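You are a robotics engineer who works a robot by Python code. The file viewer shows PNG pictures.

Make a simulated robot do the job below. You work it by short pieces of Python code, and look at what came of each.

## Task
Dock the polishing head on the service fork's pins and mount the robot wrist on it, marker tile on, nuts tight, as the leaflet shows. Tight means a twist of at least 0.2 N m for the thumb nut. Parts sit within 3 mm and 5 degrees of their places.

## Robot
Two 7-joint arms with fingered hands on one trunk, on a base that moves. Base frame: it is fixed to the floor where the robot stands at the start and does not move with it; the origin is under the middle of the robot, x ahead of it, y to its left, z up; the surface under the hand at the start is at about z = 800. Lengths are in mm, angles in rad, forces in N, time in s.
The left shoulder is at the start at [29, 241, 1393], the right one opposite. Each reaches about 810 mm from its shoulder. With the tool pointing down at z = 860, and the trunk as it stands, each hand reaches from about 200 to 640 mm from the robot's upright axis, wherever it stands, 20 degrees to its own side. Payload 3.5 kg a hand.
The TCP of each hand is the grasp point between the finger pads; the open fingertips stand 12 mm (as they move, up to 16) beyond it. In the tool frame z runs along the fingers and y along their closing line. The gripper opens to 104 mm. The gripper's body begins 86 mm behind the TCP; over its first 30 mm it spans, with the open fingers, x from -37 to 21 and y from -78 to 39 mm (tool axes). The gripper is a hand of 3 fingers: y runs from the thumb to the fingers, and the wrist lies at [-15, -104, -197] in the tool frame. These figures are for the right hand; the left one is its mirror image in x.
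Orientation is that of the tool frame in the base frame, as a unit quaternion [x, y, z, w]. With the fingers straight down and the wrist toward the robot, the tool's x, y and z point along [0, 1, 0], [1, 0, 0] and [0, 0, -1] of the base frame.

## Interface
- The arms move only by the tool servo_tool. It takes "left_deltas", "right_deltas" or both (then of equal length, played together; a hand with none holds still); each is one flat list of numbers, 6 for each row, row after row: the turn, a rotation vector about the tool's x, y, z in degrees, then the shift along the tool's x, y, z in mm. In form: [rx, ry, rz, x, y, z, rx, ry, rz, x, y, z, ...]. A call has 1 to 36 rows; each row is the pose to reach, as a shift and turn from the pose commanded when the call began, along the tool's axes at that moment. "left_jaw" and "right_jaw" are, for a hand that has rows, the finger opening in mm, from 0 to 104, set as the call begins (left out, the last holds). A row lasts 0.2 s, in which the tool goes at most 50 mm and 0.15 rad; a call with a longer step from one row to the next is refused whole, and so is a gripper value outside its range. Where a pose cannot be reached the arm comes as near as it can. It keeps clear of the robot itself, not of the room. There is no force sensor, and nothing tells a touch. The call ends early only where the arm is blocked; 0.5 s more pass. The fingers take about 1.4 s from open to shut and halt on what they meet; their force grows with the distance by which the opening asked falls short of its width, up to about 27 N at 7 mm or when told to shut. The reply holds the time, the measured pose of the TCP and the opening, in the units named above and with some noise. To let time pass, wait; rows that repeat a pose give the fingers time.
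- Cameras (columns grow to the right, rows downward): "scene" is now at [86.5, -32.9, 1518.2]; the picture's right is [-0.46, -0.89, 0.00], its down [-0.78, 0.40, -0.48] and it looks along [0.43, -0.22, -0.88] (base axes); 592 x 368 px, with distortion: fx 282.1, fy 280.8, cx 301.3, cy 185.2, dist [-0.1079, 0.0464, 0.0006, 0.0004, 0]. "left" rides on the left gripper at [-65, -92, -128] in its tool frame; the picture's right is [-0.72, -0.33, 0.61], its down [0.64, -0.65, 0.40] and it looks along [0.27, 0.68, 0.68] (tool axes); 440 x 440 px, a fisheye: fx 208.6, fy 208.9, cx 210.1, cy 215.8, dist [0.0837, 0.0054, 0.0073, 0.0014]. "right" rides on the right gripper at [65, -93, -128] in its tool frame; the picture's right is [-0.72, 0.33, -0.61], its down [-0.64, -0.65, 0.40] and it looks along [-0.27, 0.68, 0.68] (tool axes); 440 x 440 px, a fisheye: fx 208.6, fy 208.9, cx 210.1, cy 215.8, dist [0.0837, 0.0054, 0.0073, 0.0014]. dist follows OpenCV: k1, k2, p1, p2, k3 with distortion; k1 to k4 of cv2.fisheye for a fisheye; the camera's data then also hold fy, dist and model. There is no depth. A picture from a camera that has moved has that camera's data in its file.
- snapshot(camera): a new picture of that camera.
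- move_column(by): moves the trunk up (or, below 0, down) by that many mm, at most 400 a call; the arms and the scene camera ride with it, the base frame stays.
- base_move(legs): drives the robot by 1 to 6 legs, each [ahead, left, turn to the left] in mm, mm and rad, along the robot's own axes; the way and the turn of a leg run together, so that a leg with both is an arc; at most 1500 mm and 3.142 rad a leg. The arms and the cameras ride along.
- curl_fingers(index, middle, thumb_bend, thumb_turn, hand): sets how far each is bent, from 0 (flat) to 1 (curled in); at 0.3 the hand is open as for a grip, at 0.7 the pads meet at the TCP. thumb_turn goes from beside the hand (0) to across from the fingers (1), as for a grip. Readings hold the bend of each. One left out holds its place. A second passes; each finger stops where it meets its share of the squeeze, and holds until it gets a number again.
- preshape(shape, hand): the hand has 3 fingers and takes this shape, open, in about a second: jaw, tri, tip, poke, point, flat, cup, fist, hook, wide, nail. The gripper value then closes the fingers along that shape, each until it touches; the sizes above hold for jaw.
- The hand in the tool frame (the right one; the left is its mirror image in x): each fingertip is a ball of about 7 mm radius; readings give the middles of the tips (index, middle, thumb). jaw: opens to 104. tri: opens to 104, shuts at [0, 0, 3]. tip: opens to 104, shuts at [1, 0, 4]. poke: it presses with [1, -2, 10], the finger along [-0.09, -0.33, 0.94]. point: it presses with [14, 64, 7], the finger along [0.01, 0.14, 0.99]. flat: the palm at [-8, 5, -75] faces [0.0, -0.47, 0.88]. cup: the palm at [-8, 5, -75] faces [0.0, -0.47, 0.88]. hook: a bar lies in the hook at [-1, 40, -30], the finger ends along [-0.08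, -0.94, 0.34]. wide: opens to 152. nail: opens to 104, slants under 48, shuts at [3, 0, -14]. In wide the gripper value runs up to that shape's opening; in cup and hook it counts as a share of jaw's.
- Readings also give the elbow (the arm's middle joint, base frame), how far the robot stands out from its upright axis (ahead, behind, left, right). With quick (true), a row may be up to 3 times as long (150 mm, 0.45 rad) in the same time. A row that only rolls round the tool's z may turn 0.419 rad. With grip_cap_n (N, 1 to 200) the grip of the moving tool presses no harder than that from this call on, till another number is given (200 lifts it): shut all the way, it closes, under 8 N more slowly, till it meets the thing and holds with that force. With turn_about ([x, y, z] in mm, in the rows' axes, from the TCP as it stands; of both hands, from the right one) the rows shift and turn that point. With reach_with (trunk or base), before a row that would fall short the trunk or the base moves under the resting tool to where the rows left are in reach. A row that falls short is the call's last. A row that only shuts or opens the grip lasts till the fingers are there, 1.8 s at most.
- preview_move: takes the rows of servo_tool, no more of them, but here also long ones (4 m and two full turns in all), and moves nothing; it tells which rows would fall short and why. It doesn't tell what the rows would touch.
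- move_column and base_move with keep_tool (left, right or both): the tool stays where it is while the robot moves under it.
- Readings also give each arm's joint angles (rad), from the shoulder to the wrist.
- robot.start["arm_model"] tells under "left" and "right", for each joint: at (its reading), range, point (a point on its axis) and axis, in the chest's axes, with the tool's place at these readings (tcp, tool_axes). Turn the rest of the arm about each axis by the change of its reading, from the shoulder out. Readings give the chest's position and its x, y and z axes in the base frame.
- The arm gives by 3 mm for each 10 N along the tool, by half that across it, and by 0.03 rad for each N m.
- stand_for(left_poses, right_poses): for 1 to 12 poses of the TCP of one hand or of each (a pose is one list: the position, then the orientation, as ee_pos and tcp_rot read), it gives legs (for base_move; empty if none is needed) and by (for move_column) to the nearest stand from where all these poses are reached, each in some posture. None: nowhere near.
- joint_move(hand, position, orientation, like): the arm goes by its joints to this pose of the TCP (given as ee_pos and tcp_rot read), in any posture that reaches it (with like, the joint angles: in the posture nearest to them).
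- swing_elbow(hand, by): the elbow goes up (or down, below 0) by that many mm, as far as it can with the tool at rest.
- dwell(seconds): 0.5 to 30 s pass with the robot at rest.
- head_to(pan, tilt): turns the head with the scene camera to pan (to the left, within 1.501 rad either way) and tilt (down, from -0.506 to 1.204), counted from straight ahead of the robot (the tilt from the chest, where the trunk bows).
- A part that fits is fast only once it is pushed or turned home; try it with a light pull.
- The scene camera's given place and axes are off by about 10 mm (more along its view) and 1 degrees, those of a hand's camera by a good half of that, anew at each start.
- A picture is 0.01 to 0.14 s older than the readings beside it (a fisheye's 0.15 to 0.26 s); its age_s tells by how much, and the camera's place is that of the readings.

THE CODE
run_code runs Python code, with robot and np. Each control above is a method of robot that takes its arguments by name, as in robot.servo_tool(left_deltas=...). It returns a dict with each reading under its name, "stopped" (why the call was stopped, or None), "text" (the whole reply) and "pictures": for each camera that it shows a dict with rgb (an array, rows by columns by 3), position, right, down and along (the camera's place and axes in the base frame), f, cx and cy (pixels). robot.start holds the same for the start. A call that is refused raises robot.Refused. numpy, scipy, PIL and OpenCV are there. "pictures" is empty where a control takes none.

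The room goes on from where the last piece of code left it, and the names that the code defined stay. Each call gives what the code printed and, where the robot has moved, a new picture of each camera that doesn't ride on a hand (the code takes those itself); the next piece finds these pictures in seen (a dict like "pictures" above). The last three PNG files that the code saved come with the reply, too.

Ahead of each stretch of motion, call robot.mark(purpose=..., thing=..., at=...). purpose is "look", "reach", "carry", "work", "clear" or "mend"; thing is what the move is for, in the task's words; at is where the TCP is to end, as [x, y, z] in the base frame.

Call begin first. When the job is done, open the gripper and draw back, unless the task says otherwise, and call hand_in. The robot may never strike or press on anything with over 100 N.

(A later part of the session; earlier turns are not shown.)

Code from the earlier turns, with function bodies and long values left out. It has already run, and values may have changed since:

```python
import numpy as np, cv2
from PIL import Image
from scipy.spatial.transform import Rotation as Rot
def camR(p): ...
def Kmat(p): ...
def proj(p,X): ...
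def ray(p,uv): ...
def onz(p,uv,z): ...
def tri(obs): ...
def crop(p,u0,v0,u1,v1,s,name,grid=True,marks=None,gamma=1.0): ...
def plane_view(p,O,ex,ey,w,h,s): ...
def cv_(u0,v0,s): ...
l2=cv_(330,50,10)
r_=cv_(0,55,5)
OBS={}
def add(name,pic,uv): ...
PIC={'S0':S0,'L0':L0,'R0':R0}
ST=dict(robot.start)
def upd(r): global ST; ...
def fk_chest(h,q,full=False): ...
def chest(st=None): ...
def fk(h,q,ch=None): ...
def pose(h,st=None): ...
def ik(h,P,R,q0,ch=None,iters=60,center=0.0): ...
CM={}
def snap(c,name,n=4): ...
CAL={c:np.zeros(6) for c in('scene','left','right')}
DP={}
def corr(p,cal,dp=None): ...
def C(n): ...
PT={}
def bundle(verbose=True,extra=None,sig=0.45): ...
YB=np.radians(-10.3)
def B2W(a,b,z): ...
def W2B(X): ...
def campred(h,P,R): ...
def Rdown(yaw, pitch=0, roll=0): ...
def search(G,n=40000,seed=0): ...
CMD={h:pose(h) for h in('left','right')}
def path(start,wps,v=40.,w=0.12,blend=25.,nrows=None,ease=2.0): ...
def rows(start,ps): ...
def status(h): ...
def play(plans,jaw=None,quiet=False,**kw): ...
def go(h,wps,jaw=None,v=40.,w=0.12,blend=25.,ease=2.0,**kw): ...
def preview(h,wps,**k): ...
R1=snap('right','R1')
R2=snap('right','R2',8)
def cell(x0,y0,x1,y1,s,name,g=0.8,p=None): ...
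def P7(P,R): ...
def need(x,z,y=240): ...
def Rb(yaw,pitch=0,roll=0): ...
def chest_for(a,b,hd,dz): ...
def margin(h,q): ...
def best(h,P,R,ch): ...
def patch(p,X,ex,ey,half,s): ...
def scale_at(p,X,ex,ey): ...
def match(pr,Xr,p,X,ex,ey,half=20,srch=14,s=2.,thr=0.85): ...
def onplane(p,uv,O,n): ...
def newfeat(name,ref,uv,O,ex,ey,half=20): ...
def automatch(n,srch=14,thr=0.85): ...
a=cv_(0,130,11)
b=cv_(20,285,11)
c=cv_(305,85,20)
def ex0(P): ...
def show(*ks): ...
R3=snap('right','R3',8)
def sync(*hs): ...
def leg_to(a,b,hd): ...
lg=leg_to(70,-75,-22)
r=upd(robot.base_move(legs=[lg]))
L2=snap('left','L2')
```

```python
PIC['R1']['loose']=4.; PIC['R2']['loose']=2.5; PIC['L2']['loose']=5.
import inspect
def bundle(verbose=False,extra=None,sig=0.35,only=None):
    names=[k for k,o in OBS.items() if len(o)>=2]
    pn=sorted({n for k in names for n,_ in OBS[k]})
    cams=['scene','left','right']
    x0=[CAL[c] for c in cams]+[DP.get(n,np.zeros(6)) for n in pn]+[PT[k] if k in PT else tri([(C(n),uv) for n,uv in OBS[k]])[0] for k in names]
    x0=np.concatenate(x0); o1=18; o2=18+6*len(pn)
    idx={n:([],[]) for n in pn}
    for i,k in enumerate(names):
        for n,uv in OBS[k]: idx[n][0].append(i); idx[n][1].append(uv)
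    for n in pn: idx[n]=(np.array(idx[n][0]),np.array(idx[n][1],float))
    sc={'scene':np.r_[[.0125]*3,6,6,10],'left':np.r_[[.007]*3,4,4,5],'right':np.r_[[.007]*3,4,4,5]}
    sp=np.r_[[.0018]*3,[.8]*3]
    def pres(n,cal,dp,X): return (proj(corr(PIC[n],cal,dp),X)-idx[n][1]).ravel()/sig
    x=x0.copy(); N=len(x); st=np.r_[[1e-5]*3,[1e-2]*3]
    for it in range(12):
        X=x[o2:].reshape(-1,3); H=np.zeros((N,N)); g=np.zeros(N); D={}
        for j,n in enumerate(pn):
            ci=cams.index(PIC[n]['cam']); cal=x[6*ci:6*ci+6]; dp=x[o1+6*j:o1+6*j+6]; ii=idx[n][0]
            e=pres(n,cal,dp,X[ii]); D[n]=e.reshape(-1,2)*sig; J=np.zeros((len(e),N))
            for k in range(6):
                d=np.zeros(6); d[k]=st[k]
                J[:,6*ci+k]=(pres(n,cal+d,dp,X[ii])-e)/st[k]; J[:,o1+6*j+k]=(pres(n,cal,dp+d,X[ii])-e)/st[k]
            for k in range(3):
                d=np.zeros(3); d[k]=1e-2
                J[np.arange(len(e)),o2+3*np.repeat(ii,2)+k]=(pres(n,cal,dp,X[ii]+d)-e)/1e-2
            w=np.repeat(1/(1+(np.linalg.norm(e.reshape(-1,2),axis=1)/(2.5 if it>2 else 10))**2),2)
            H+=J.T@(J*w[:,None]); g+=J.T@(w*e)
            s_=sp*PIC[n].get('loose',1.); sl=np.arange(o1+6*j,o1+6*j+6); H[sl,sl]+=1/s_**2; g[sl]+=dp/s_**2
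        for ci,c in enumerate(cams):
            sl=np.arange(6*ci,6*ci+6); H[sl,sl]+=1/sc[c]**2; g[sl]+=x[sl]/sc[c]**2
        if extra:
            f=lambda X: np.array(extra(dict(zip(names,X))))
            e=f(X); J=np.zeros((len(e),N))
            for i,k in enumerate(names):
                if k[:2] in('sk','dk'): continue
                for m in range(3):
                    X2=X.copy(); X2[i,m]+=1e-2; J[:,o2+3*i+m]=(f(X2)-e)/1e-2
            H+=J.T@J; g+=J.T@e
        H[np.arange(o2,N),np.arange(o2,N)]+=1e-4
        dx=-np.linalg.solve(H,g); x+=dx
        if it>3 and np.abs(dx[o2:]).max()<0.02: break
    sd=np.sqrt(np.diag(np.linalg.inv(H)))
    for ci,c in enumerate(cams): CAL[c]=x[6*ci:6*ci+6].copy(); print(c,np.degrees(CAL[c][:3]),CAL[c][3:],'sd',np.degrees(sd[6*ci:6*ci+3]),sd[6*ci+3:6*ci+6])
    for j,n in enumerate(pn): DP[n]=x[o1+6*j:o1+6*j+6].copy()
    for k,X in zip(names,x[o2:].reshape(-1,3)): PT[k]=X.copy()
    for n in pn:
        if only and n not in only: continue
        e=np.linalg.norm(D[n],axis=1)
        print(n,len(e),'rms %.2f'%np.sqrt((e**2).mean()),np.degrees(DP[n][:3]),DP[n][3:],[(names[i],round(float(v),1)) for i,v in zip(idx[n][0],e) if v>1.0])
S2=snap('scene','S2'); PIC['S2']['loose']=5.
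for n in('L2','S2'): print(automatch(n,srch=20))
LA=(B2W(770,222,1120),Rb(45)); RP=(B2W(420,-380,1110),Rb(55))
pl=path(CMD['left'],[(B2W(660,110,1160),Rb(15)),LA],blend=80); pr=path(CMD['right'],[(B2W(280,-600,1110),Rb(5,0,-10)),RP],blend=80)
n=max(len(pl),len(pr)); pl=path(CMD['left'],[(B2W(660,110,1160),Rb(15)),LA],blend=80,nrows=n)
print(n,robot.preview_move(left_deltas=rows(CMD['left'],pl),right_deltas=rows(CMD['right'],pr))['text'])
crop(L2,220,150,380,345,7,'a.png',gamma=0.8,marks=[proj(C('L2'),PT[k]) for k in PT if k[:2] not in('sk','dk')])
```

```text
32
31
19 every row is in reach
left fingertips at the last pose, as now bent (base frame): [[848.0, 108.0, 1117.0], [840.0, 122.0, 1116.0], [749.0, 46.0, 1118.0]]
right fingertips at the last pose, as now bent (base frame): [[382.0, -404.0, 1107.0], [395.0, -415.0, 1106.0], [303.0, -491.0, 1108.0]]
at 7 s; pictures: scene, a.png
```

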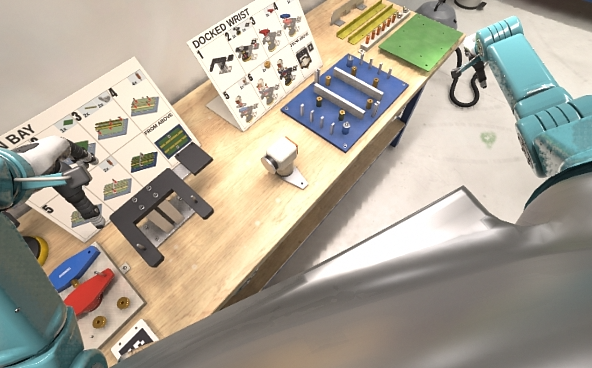

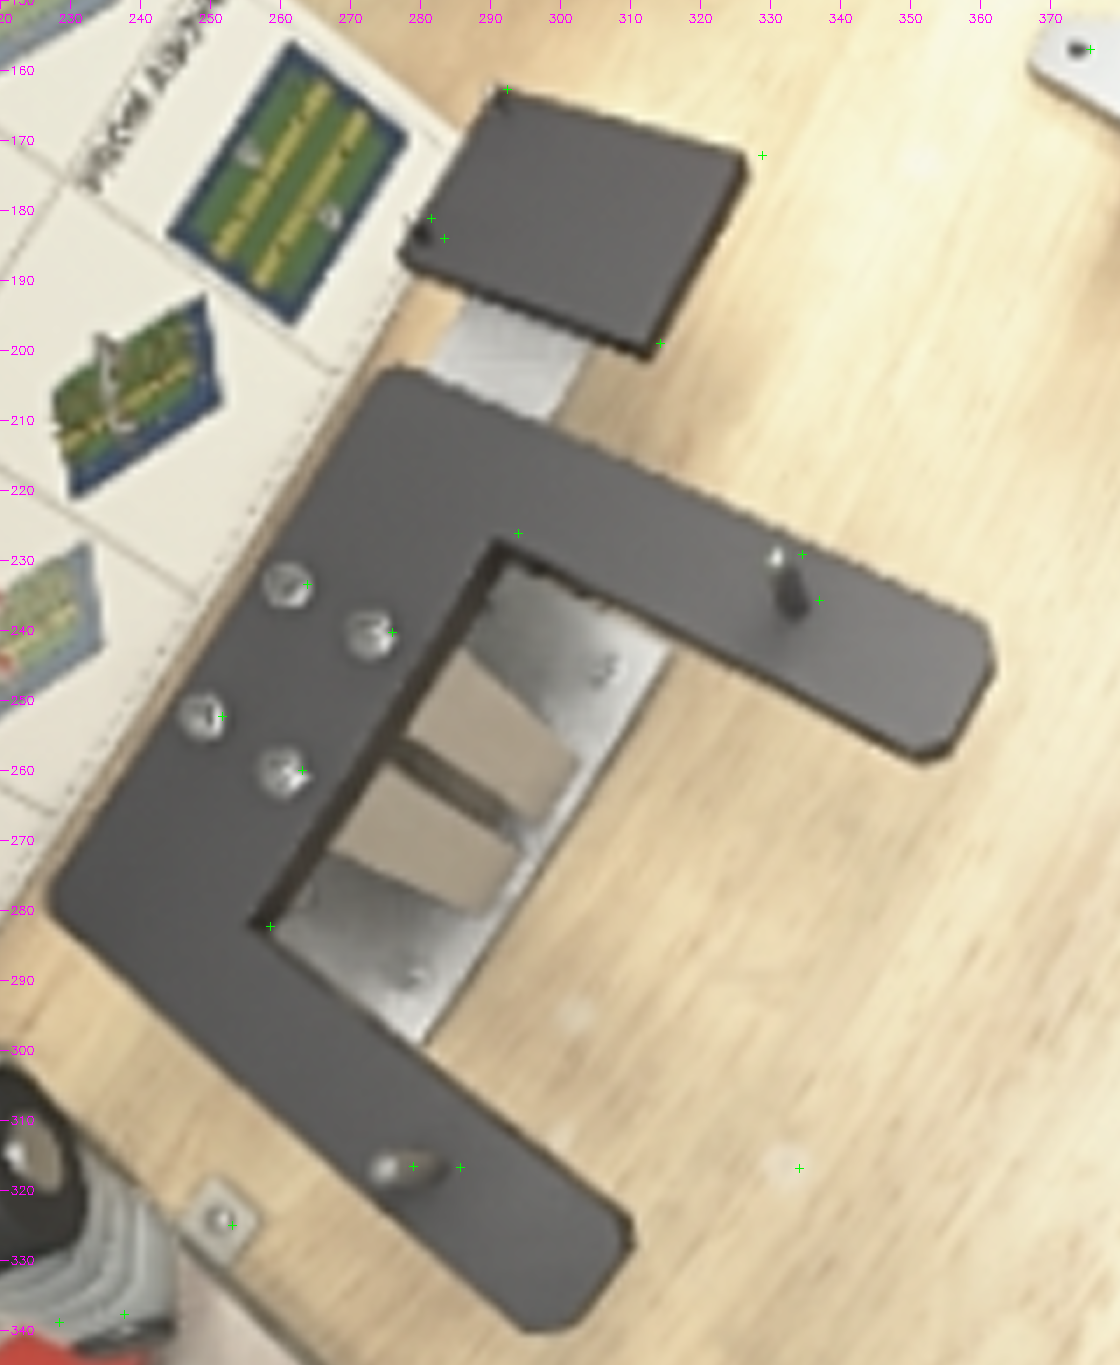

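```python
a=cv_(220,150,7)
for k,xy in dict(sc1=(202,717),sc2=(287,586),sc3=(283,773),sc4=(372,636),inL=(247,922),inR=(495,539),pinLt=(385,1168),pinLb=(433,1170),pinRt=(777,557),pinRb=(795,604),wrH2=(1077,49),trayscrewR=(220,1221),brFR=(742,156),brFL=(645,345),tpLb=(422,235),tpLt=(409,218)).items(): add(k,'L2',a(*xy))
for n in PIC: PIC[n].setdefault('stand',1 if n in('L2','S2') else 0)
STAND=1
_snap=snap
def snap(c,name,n=6):
    p=_snap(c,name,n); p['stand']=STAND; return p
robot.mark(purpose='reach',thing='polishing head',at=(PT['polC']-[0,0,5]).tolist())
r=play({'left':pl,'right':pr})
r=upd(robot.move_column(by=-100)); sync(); status('left'); status('right'); print(ST['chest axes'],ST['stands out'],ST['left_elbow'])
r=upd(robot.head_to(pan=0.42,tilt=0.85)); sync()
L3=snap('left','L3'); R4=snap('right','R4'); S3=snap('scene','S3')
crop(L3,0,0,440,440,3,'a.png'); crop(R4,0,0,440,440,2.5,'b.png')
```

```text
left t 10.8 P [ 796.6   79.7 1120.3] bench [ 769.51  220.85 1120.3 ] err [-0.69 -1.04  0.3 ] rot err [ 0.11  0.2  -0.24] w 103.7 q [ 0.77  0.45  0.1   1.25 -0.21 -1.62  0.78] chest [  64.3  -90.2 1394.4] stopped None
right t 10.8 P [ 345.3 -448.7 1110.7] bench [ 419.96 -379.73 1110.7 ] err [0.01 0.27 0.7 ] rot err [-0.26 -0.02  0.12] w 103.4 q [ 0.69  0.58 -0.54  1.77  1.27 -1.51 -0.63] chest [  64.3  -90.2 1394.4] stopped None
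left t 12.6 P [ 797.1   78.8 1020.1] bench [ 770.17  220.05 1020.1 ] err [0. 0. 0.] rot err [0. 0. 0.] w 103.7 q [ 0.78  0.35  0.26  1.34 -0.35 -1.62  0.66] chest [  77.1  -97.2 1295.5] stopped None
right t 12.6 P [ 345.9 -450.6 1011.4] bench [ 420.89 -381.49 1011.4 ] err [0. 0. 0.] rot err [0. 0. 0.] w 103.4 q [ 0.73  0.65 -0.6   1.85  1.31 -1.45 -0.58] chest [  77.1  -97.2 1295.5] stopped None
[[0.8425, -0.5345, -0.0671], [0.5357, 0.8444, 0.0], [0.0567, -0.0359, 0.9977]] [577.0, 240.0, 613.0, 488.0] [455.5, 76.6, 1099.2]
at 14 s; pictures: scene, a.png, b.png
```

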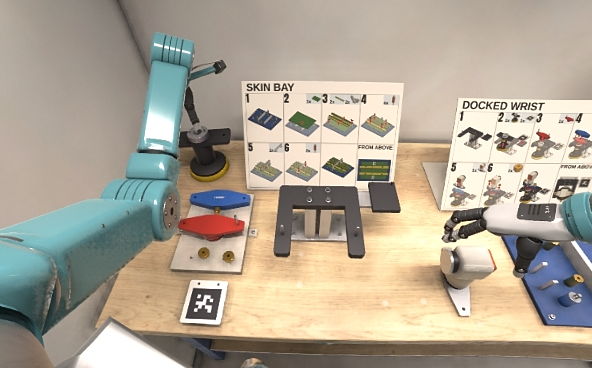

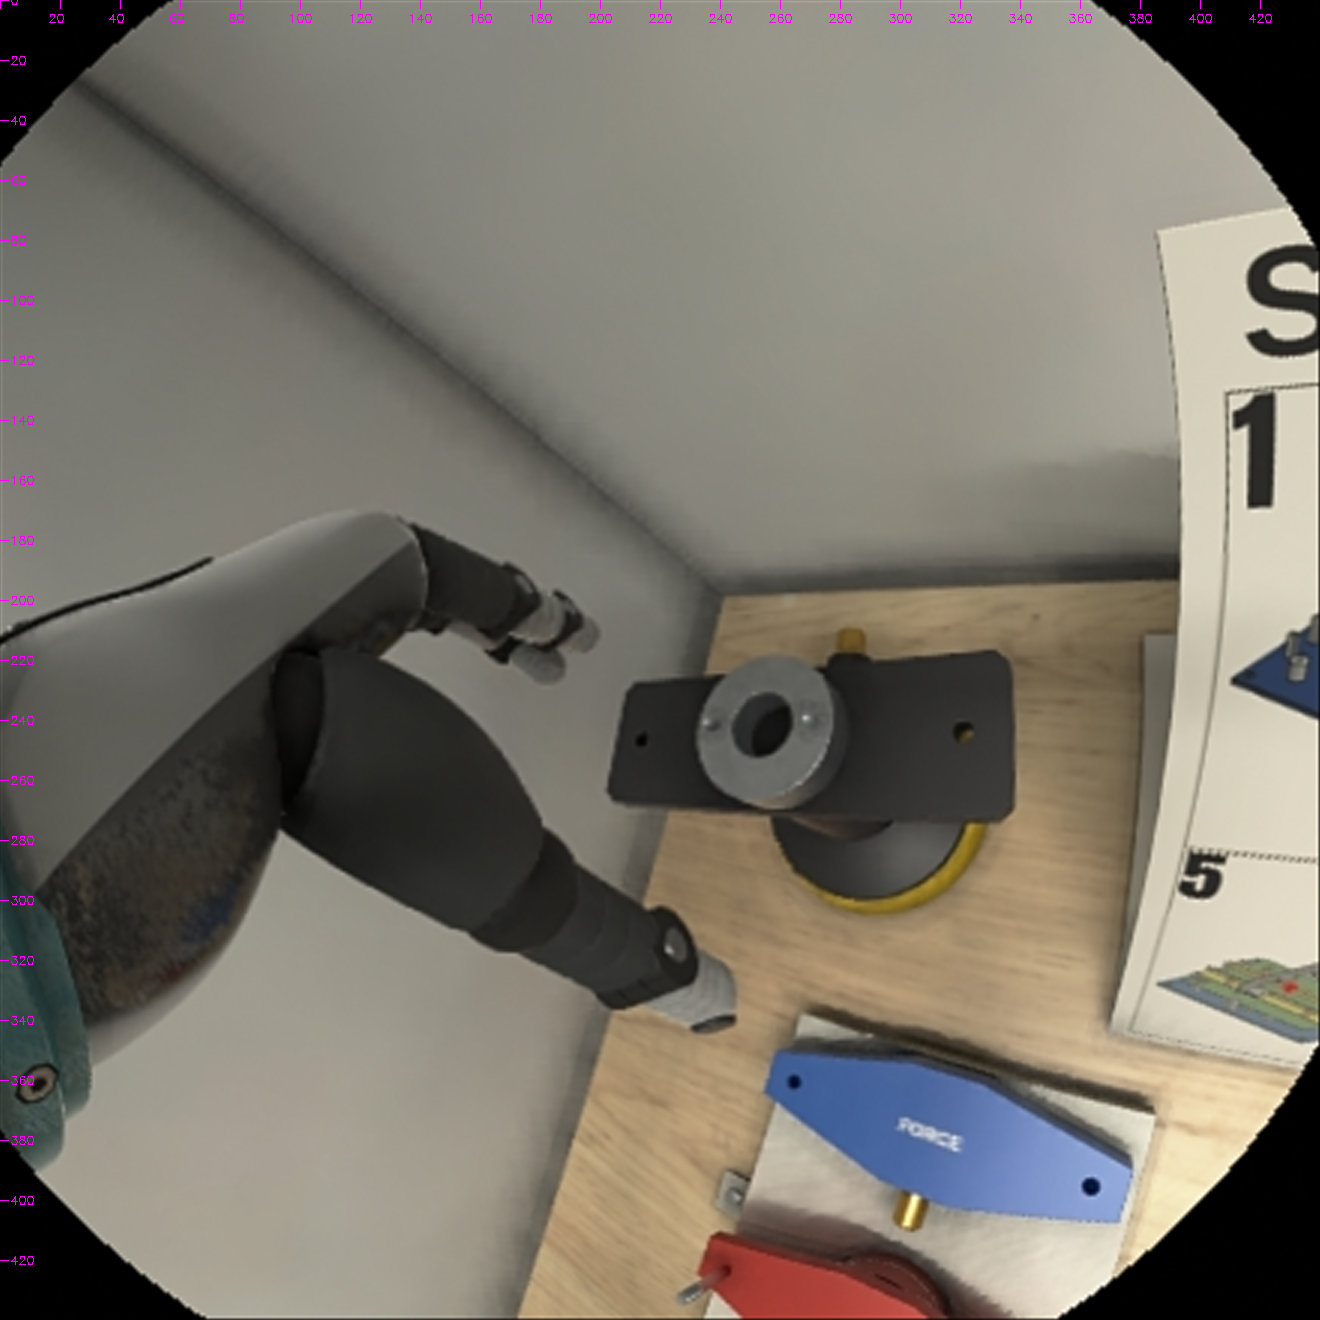

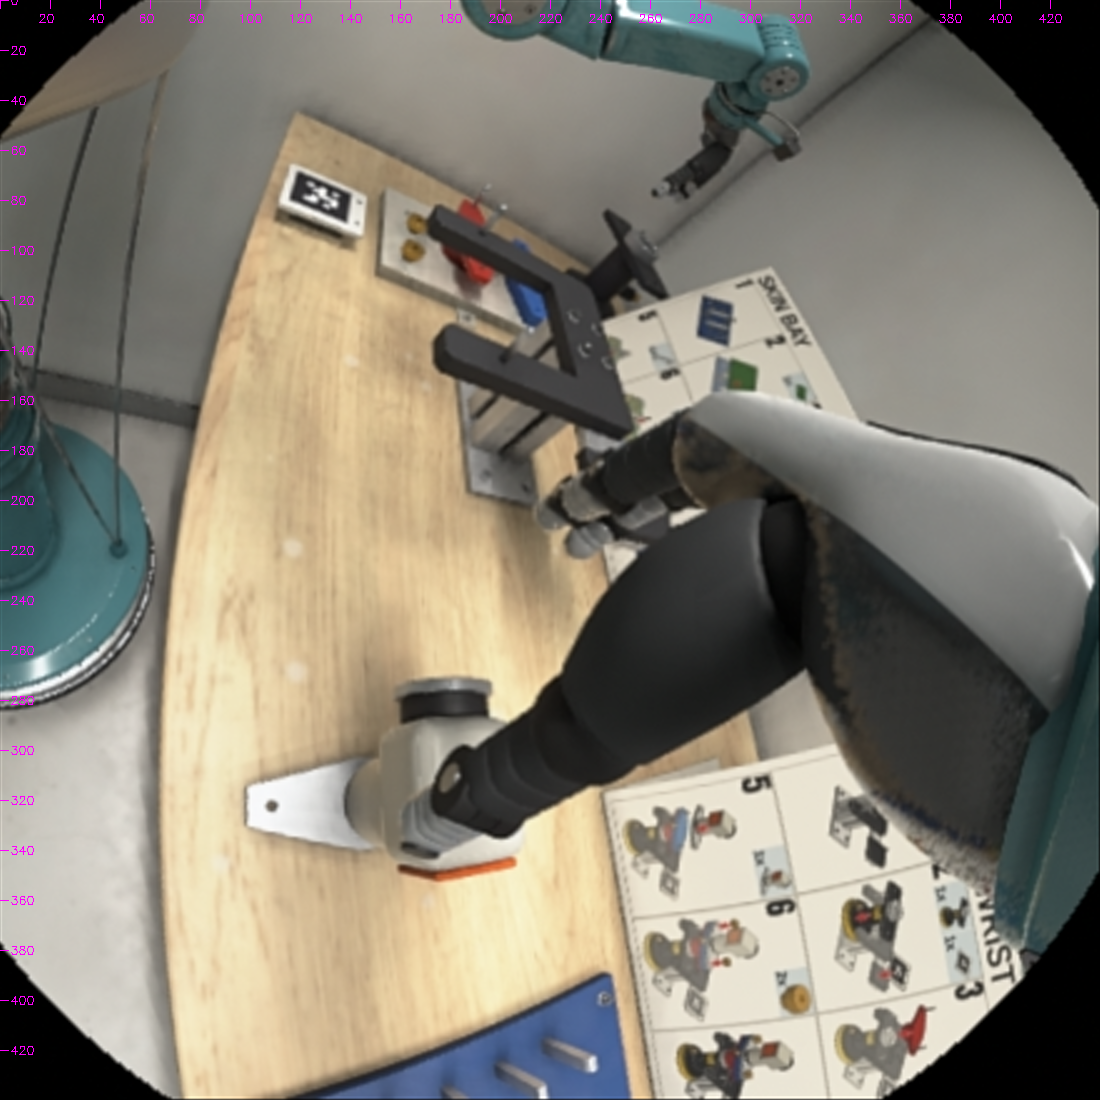

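```python
for n in('L3','R4','S3'): print(automatch(n,srch=16))
KEY=[k for k in PT if k[:2] not in('sk','dk','tb')]
def marks(n,ks=None): return [proj(C(n),PT[k]) for k in(ks or KEY)]
crop(L3,195,200,345,310,10,'a.png',gamma=0.6,marks=marks('L3'))
crop(S3,160,115,410,335,6,'b.png',gamma=0.8,marks=marks('S3'))
def blob(p,uv,r=4,dark=True):
    g=p['rgb'].astype(float).mean(2); u,v=uv
    for _ in range(3):
        x0,y0=int(round(u)),int(round(v)); R_=int(r)+2
        Y,X=np.mgrid[y0-R_:y0+R_+1,x0-R_:x0+R_+1]; G_=g[Y,X]; d=np.hypot(X-u,Y-v)
        bg=np.median(G_[(d>r)&(d<r+1.5)]); w=(bg-G_) if dark else (G_-bg)
        w=np.clip(w-0.25*w[d<=r].max(),0,None)*(d<=r); u=(w*X).sum()/w.sum(); v=(w*Y).sum()/w.sum()
    return (u,v)
crop(R4,95,55,275,215,8,'c.png',gamma=0.7,marks=marks('R4'))
```

```text
0
25
41
at 14 s; pictures: a.png, b.png, c.png
```

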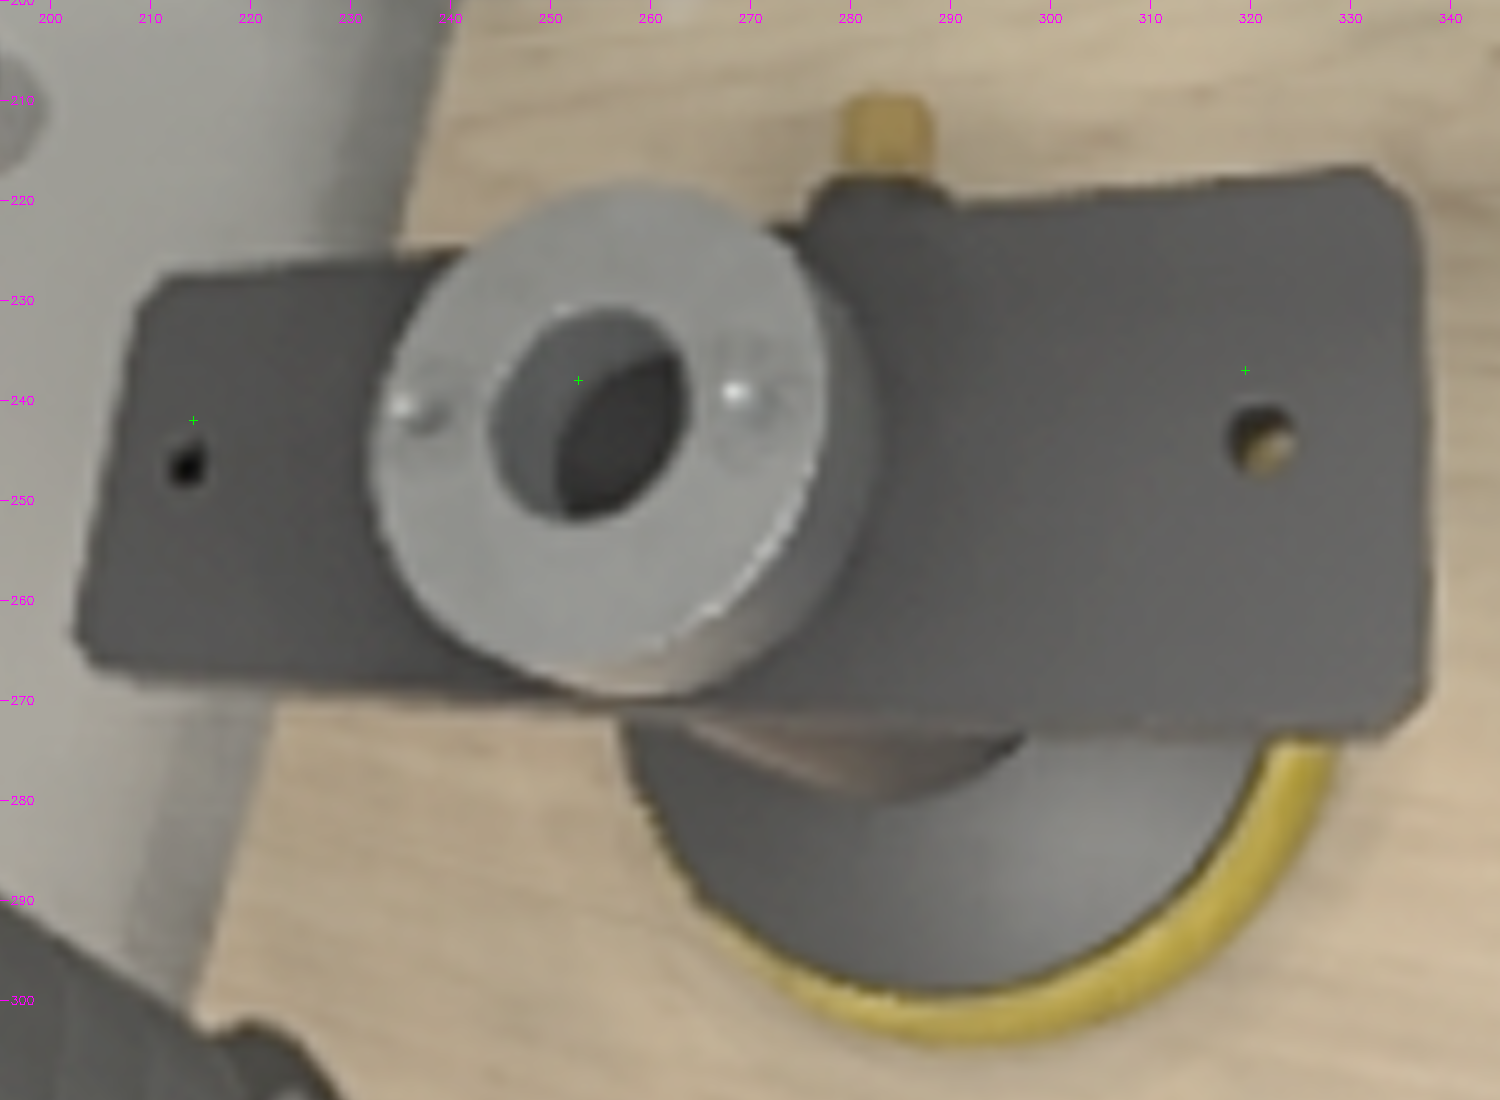

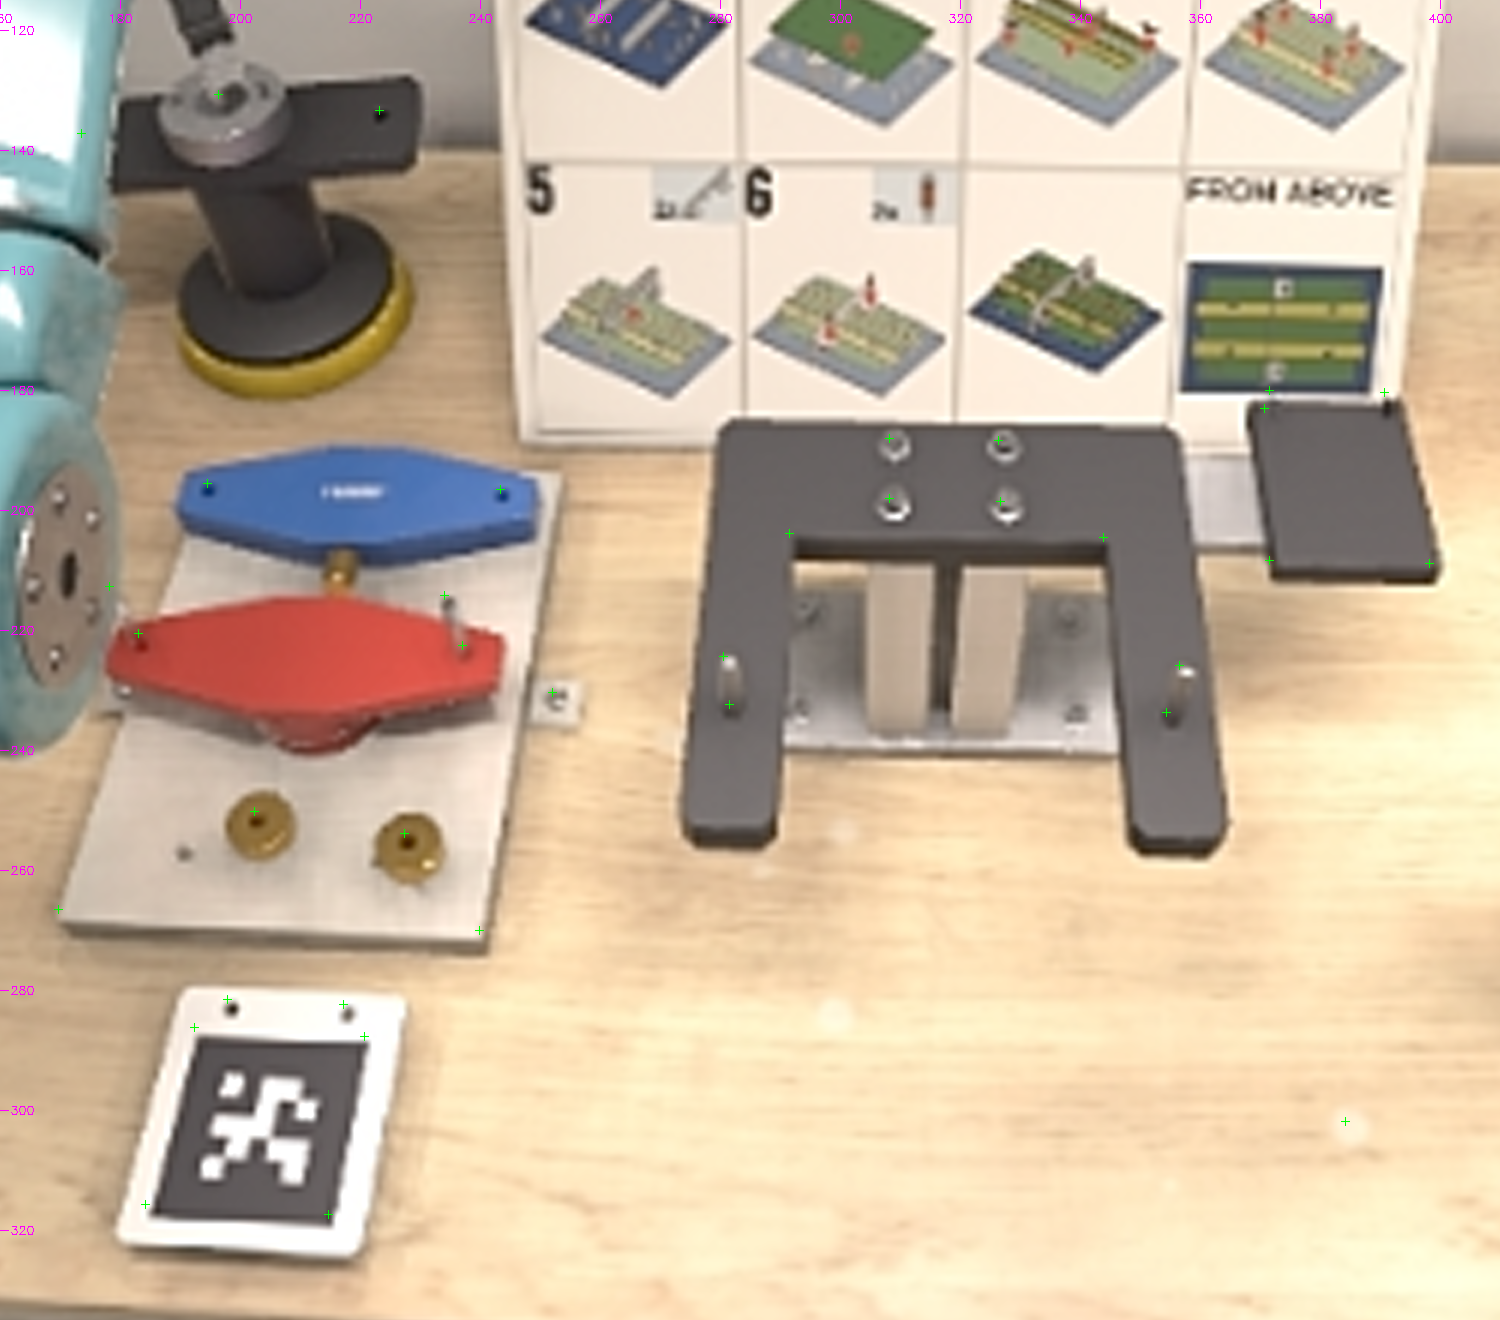

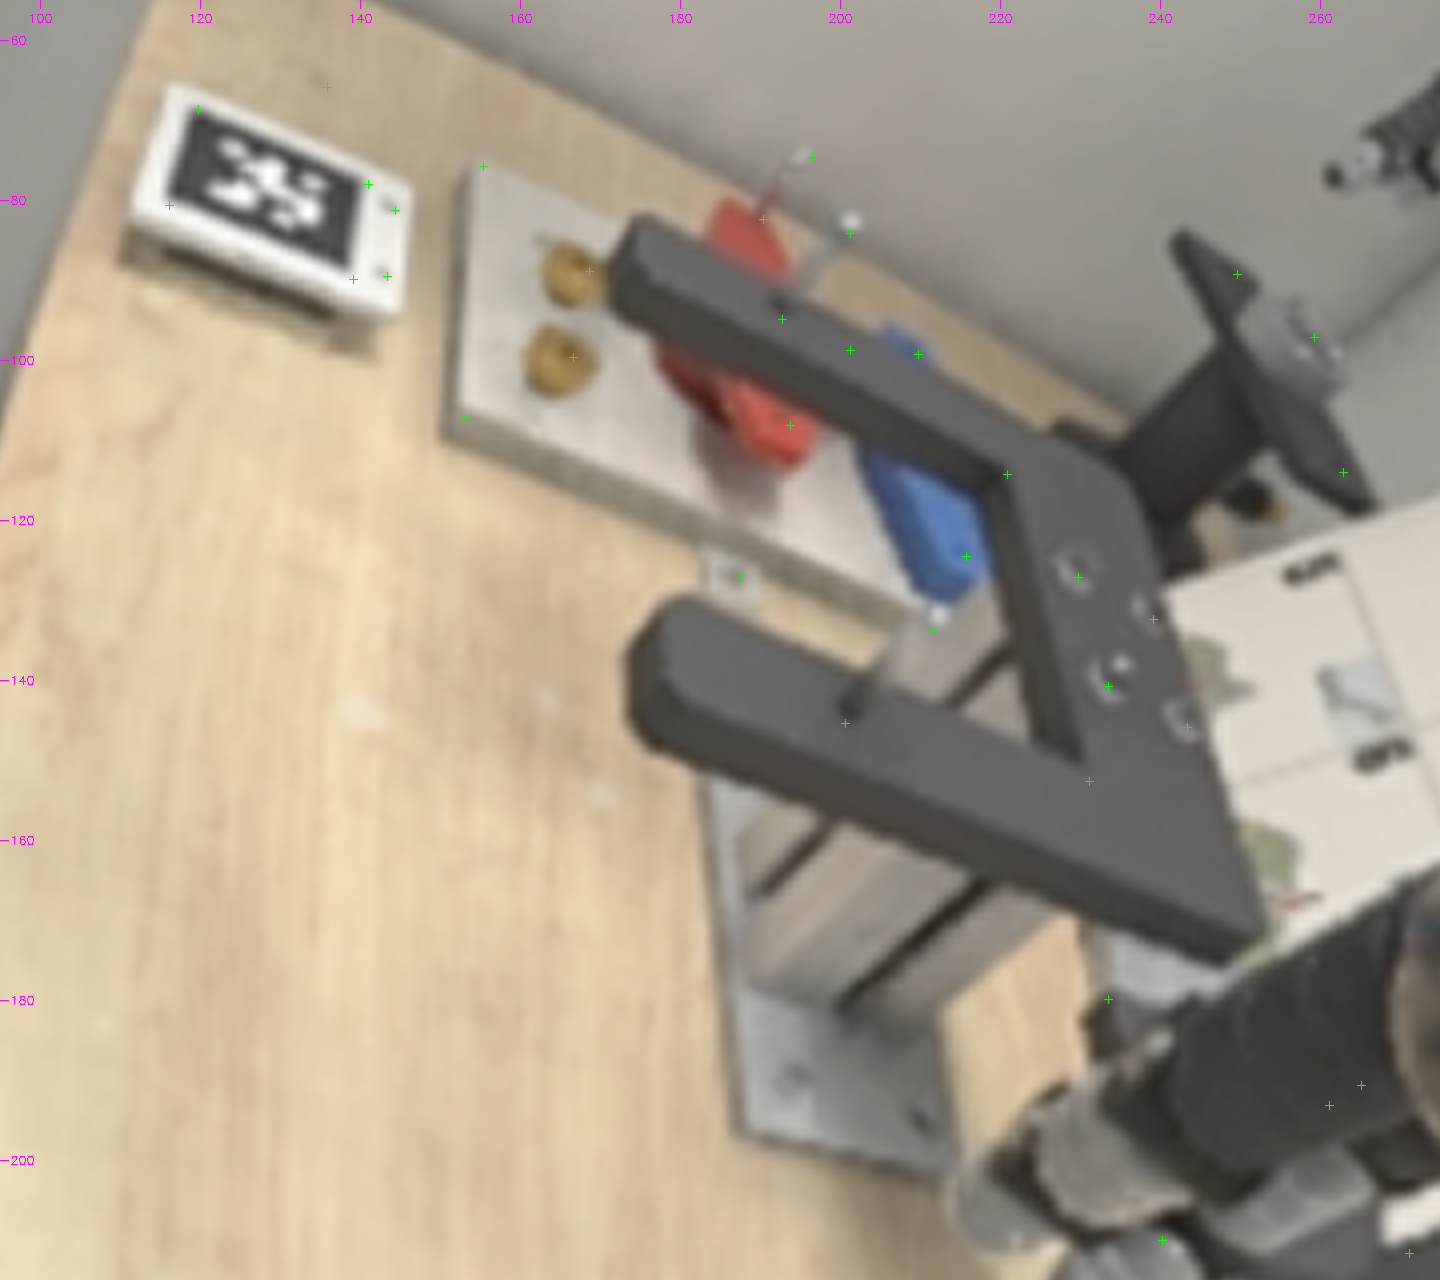

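```python
a=cv_(195,200,10); b=cv_(160,115,6); c=cv_(95,55,8)
def addm(n,f,**d):
    for k,xy in d.items():
        OBS[k]=[o for o in OBS.get(k,[]) if o[0]!=n]; add(k,n,f(*xy))
def addb(n,**d):
    for k,(uv,r) in d.items():
        OBS[k]=[o for o in OBS.get(k,[]) if o[0]!=n]; q=blob(PIC[n],uv,r); add(k,n,q); print(k,np.array(q)-uv,end=' ')
addm('L3',a,polL=(187,466),polR=(1262,439),polC=(589,415))
addb('L3',bluL=((264.7,360.7),4),bluR=((363.5,395.3),4.5))
addm('L3',lambda x,y:(x/3,y/3),redLb=(724,1272),redLt=(682,1298))
addm('S3',b,polC=(222,100),polR=(380,113),bluL=(209,490),bluR=(503,495),redLb=(141,642),redRb=(465,652),redRt=(448,602),trayscrewR=(556,699),nut1=(256,821),nut2=(407,843),tileL=(231,1009),tileR=(348,1014),tag1=(197,1036),tag2=(368,1044),tag3=(333,1225),tag4=(150,1215),sc1=(894,445),sc2=(1003,445),sc3=(893,505),sc4=(1006,507),inL=(793,539),inR=(1107,543),pinLt=(729,663),pinLb=(733,708),pinRt=(1186,672),pinRb=(1172,718),spot2=(1350,1128),spot0=(835,1017),brFL=(1272,564),brFR=(1439,565),trayc1=(59,921),trayc2=(487,938))
addm('R4',c,pinLt=(852,221),pinLb=(782,303),pinRt=(938,614),pinRb=(849,711),redLt=(803,155),inL=(1003,470),inR=(1083,765),tileL=(388,205),tileR=(381,273),tag1=(194,104),tag2=(362,176),tag3=(351,271),tag4=(166,199),spot0=(362,713),trayscrewR=(733,574))
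addb('R4',wrH1=((108.6,322.3),4))
add('spot0','L2',(220+788/7,150+1168/7))
addb('L2',tileL=((267.5,406.5),3),tileR=((281.2,392.2),3),nut1=((240.7,383),3),nut2=((260,365.7),3),bluL=((185.5,349.3),3),wrH1=((432.7,175.4),3))
SOFF={0:np.zeros(3),1:np.zeros(3)}
def corr(p,cal,dp=None,so=None):
    R=camR(p); q=dict(p)
    pos=p['position']+R@cal[3:]; R2=R@Rot.from_rotvec(cal[:3]).as_matrix()
    if dp is not None:
        pos=pos+dp[3:]; R2=Rot.from_rotvec(dp[:3]).as_matrix()@R2
    so=SOFF[p['stand']] if so is None else so
    Rz=Rot.from_euler('z',so[0]).as_matrix(); pos=Rz@pos+[so[1],so[2],0]; R2=Rz@R2
    q['position']=pos; q['right'],q['down'],q['along']=R2.T; return q
def bundle(extra=None,sig=0.35,only=None):
    names=[k for k,o in OBS.items() if len(o)>=2]
    pn=sorted({n for k in names for n,_ in OBS[k]})
    cams=['scene','left','right']; ns=len(SOFF)
    x0=[CAL[c] for c in cams]+[SOFF[i] for i in range(ns)]+[DP.get(n,np.zeros(6)) for n in pn]+[PT[k] if k in PT else tri([(C(n),uv) for n,uv in OBS[k]])[0] for k in names]
    x0=np.concatenate(x0); o1=18+3*ns; o2=o1+6*len(pn)
    idx={n:([],[]) for n in pn}
    for i,k in enumerate(names):
        for n,uv in OBS[k]: idx[n][0].append(i); idx[n][1].append(uv)
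    for n in pn: idx[n]=(np.array(idx[n][0]),np.array(idx[n][1],float))
    sc={'scene':np.r_[[.0125]*3,6,6,10],'left':np.r_[[.007]*3,4,4,5],'right':np.r_[[.007]*3,4,4,5]}
    sp=np.r_[[.0018]*3,[.8]*3]
    def pres(n,cal,dp,so,X): return (proj(corr(PIC[n],cal,dp,so),X)-idx[n][1]).ravel()/sig
    x=x0.copy(); N=len(x); st=np.r_[[1e-5]*3,[1e-2]*3]
    for it in range(14):
        X=x[o2:].reshape(-1,3); H=np.zeros((N,N)); g=np.zeros(N); D={}
        for j,n in enumerate(pn):
            ci=cams.index(PIC[n]['cam']); cal=x[6*ci:6*ci+6]; dp=x[o1+6*j:o1+6*j+6]; ii=idx[n][0]; si=18+3*PIC[n]['stand']; so=x[si:si+3]
            e=pres(n,cal,dp,so,X[ii]); D[n]=e.reshape(-1,2)*sig; J=np.zeros((len(e),N))
            for k in range(6):
                d=np.zeros(6); d[k]=st[k]
                J[:,6*ci+k]=(pres(n,cal+d,dp,so,X[ii])-e)/st[k]; J[:,o1+6*j+k]=(pres(n,cal,dp+d,so,X[ii])-e)/st[k]
            for k in range(3):
                d=np.zeros(3); d[k]=1e-2
                J[np.arange(len(e)),o2+3*np.repeat(ii,2)+k]=(pres(n,cal,dp,so,X[ii]+d)-e)/1e-2
                d[k]=st[2+k]; J[:,si+k]=(pres(n,cal,dp,so+d,X[ii])-e)/st[2+k]
            w=np.repeat(1/(1+(np.linalg.norm(e.reshape(-1,2),axis=1)/(2.5 if it>2 else 10))**2),2)
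            H+=J.T@(J*w[:,None]); g+=J.T@(w*e)
            s_=sp*PIC[n].get('loose',1.); sl=np.arange(o1+6*j,o1+6*j+6); H[sl,sl]+=1/s_**2; g[sl]+=dp/s_**2
        for ci,c in enumerate(cams):
            sl=np.arange(6*ci,6*ci+6); H[sl,sl]+=1/sc[c]**2; g[sl]+=x[sl]/sc[c]**2
        for i in range(ns):
            s_=np.array([.005,4,4])*(1e-3 if i==STAND else 1); sl=np.arange(18+3*i,21+3*i); H[sl,sl]+=1/s_**2; g[sl]+=x[sl]/s_**2
        if extra:
            f=lambda X: np.array(extra(dict(zip(names,X))))
            e=f(X); J=np.zeros((len(e),N))
            for i,k in enumerate(names):
                if k[:2] in('sk','dk'): continue
                for m in range(3):
                    X2=X.copy(); X2[i,m]+=1e-2; J[:,o2+3*i+m]=(f(X2)-e)/1e-2
            H+=J.T@J; g+=J.T@e
        H[np.arange(o2,N),np.arange(o2,N)]+=1e-4
        dx=-np.linalg.solve(H,g); x+=dx
        if it>3 and np.abs(dx[o2:]).max()<0.02: break
    sd=np.sqrt(np.diag(np.linalg.inv(H)))
    for ci,c in enumerate(cams): CAL[c]=x[6*ci:6*ci+6].copy(); print(c,np.degrees(CAL[c][:3]),CAL[c][3:],'sd',np.degrees(sd[6*ci:6*ci+3]),sd[6*ci+3:6*ci+6])
    for i in range(ns): SOFF[i]=x[18+3*i:21+3*i].copy()
    print('stands',[(round(np.degrees(v[0]),2),v[1:]) for v in SOFF.values()])
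    for j,n in enumerate(pn): DP[n]=x[o1+6*j:o1+6*j+6].copy()
    for k,X in zip(names,x[o2:].reshape(-1,3)): PT[k]=X.copy()
    for n in pn:
        if only and n not in only: continue
        e=np.linalg.norm(D[n],axis=1)
        print(n,len(e),'rms %.2f'%np.sqrt((e**2).mean()),np.degrees(DP[n][:3]),DP[n][3:],[(names[i],round(float(v),1)) for i,v in zip(idx[n][0],e) if v>1.0])
PIC['L2']['loose']=2.; PIC['S2']['loose']=2.; PIC['S3']['loose']=2.
bundle(ex0)
def show(*ks):
    for k in ks: print(k,W2B(PT[k]),end=' | ')
    print()
show(*[k for k in PT if k[:2] not in('sk','dk','tb')])
```

```text
bluL [-0.09 -0.12] bluR [-0.    0.13] wrH1 [ 0.01 -0.01] tileL [0.01 0.01] tileR [-0.15  0.14] nut1 [-0.15 -0.  ] nut2 [0.04 0.07] bluL [ 0.02 -0.16] wrH1 [-0.03  0.08] scene [-0.52 -0.32  0.44] [ 3.79 -0.7   4.  ] sd [0.13 0.12 0.12] [1.49 2.06 2.17]
left [-0.43 -0.04  0.  ] [ 4.34 -4.19 -0.09] sd [0.12 0.13 0.11] [1.87 1.61 1.9 ]
right [ 0.19 -0.16 -0.13] [4.7  1.58 4.48] sd [0.11 0.12 0.11] [1.83 1.56 1.78]
stands [(np.float64(0.01), array([ 0.7 , -1.13])), (np.float64(-0.0), array([-0.,  0.]))]
L0 30 rms 0.22 [ 0.02  0.03 -0.02] [ 0.11  0.   -0.08] []
L1 19 rms 0.08 [-0.02 -0.01  0.  ] [-0.03 -0.04  0.07] []
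L2 55 rms 0.21 [ 0.08 -0.04  0.  ] [-0.87 -0.3  -0.08] []
L3 7 rms 0.09 [-0.01 -0.01  0.04] [0.11 0.05 0.  ] []
R0 67 rms 0.29 [-0.06  0.02  0.06] [-0.01 -0.37  0.18] [('redLb', 1.3)]
R1 26 rms 0.20 [0.36 0.25 0.37] [-1.09  3.82  1.69] []
R2 20 rms 0.08 [ 0.09 -0.05 -0.19] [ 0.   -0.3   1.42] []
R4 41 rms 5.98 [ 0.05 -0.01 -0.04] [ 0.03  0.21 -0.5 ] [('tag1', 23.0), ('tag2', 12.5), ('tag3', 25.1), ('tag4', 12.2)]
S0 38 rms 0.31 [0.01 0.02 0.01] [ 0.05 -0.07 -0.14] []
S1 41 rms 0.15 [ 0.01  0.01 -0.02] [-0.03  0.24  0.15] []
S2 31 rms 0.08 [-0.01 -0.01 -0.03] [-0.47  0.11  0.6 ] []
S3 73 rms 0.17 [-0.01 -0.07  0.03] [ 0.68 -0.69 -0.51] []
polL [800.66 295.8  932.58] | polR [817.4  154.12 932.76] | polC [809.21 224.91 949.3 ] | bluL [661.   219.45 843.62] | bluR [661.05  83.93 843.71] | redLt [566.41 216.85 896.42] | redLb [566.17 216.2  862.37] | redRt [566.77  81.1  896.56] | redRb [566.93  80.75 860.81] | nut1 [499.49 156.37 839.73] | nut2 [492.75  94.62 839.72] | tileL [426.35 150.61 831.36] | tileR [426.62 106.47 831.35] | tag1 [415.23 160.5  831.38] | tag2 [415.26  96.31 831.39] | tag3 [351.99  95.86 831.38] | tag4 [351.64 160.66 831.36] | sc1 [599.83 -90.05 957.47] | sc2 [ 599.97 -129.91  957.43] | sc3 [571.83 -90.28 957.46] | sc4 [ 571.67 -130.    957.46] | pinLt [486.51 -39.57 984.6 ] | pinLb [486.64 -39.4  955.67] | pinRt [ 486.71 -182.03  984.59] | pinRb [ 487.03 -182.02  955.61] | inL [557.44 -55.61 955.38] | inR [ 557.7  -165.28  955.48] | trayscrewR [575.42  52.15 812.04] | trayc1 [462.05 232.39 821.83] | trayc2 [463.99  63.15 817.84] | knot [399.53 272.31 805.65] | leafBL [ 655.94 -450.24  813.68] | n5 [ 719.34 -468.03  917.27] | blue4 [ 768.1 -786.5 1001. ] | tileabove [ 705.2  -843.96  881.7 ] | wrH1 [ 389.09 -427.41  815.59] | spot1 [ 408.46 -347.08  805.67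] | spot2 [ 403.59 -262.04  805.64] | tpLt [ 624.85 -232.5   960.77] | tpLb [ 624.86 -232.4   951.06] | tpRt [ 624.83 -276.4   960.66] | brFL [ 552.69 -225.12  950.88] | brFR [ 552.86 -282.62  951.08] | wrH2 [ 524.55 -432.96  815.59] | spot0 [442.5  -71.62 805.63] |
at 14 s; pictures: none, as the robot has not moved
```

```python
addm('R4',c,tag4=(194,104),tag1=(362,176),tag2=(351,271),tag3=(166,199))
bundle(ex0,only=['R4'])
def sphere_outline(p,X,r,n=40):
    d=X-p['position']; d/=np.linalg.norm(d); u=np.cross(d,[0,0,1.]); u/=np.linalg.norm(u); v=np.cross(d,u)
    t=np.linspace(0,2*np.pi,n,endpoint=False); return proj(p,X+r*(np.cos(t)[:,None]*u+np.sin(t)[:,None]*v))
def dots(img,pts,u0,v0,s,col=(0,255,0)):
    for m in np.array(pts).reshape(-1,2): cv2.circle(img,(int(round((m[0]-u0)*s*16)),int(round((m[1]-v0)*s*16))),16,col,-1,cv2.LINE_AA,4)
def tipview(n,h,box,s):
    p=C(n); st=PIC[n]['st']; P,R=pose(h,st); im=crop(PIC[n],*box,s,None,gamma=0.7)
    for t in st[h+'_fingertips']:
        dots(im,sphere_outline(p,P+R@np.array(t),7),box[0],box[1],s); dots(im,sphere_outline(PIC[n],P+R@np.array(t),7),box[0],box[1],s,(255,0,0))
    return im
ims=[tipview('L3','left',(155,185,215,245),10),tipview('L3','left',(200,295,260,355),10),tipview('R4','right',(205,175,265,235),10),tipview('R4','right',(150,295,210,355),10)]
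Image.fromarray(np.vstack([np.hstack(ims[:2]),np.hstack(ims[2:])])).save('a.png')
```

```text
scene [-0.52 -0.3   0.44] [ 3.59 -0.59  4.03] sd [0.13 0.12 0.12] [1.49 2.06 2.17]
left [-0.43 -0.04  0.01] [ 4.45 -4.07 -0.04] sd [0.12 0.13 0.11] [1.86 1.6  1.9 ]
right [ 0.19 -0.16 -0.14] [4.56 1.69 4.44] sd [0.11 0.12 0.11] [1.82 1.55 1.78]
stands [(np.float64(0.0), array([ 0.84, -1.06])), (np.float64(-0.0), array([-0.,  0.]))]
R4 41 rms 0.25 [ 0.06 -0.01 -0.04] [ 0.02  0.19 -0.51] []
at 14 s; pictures: a.png
```

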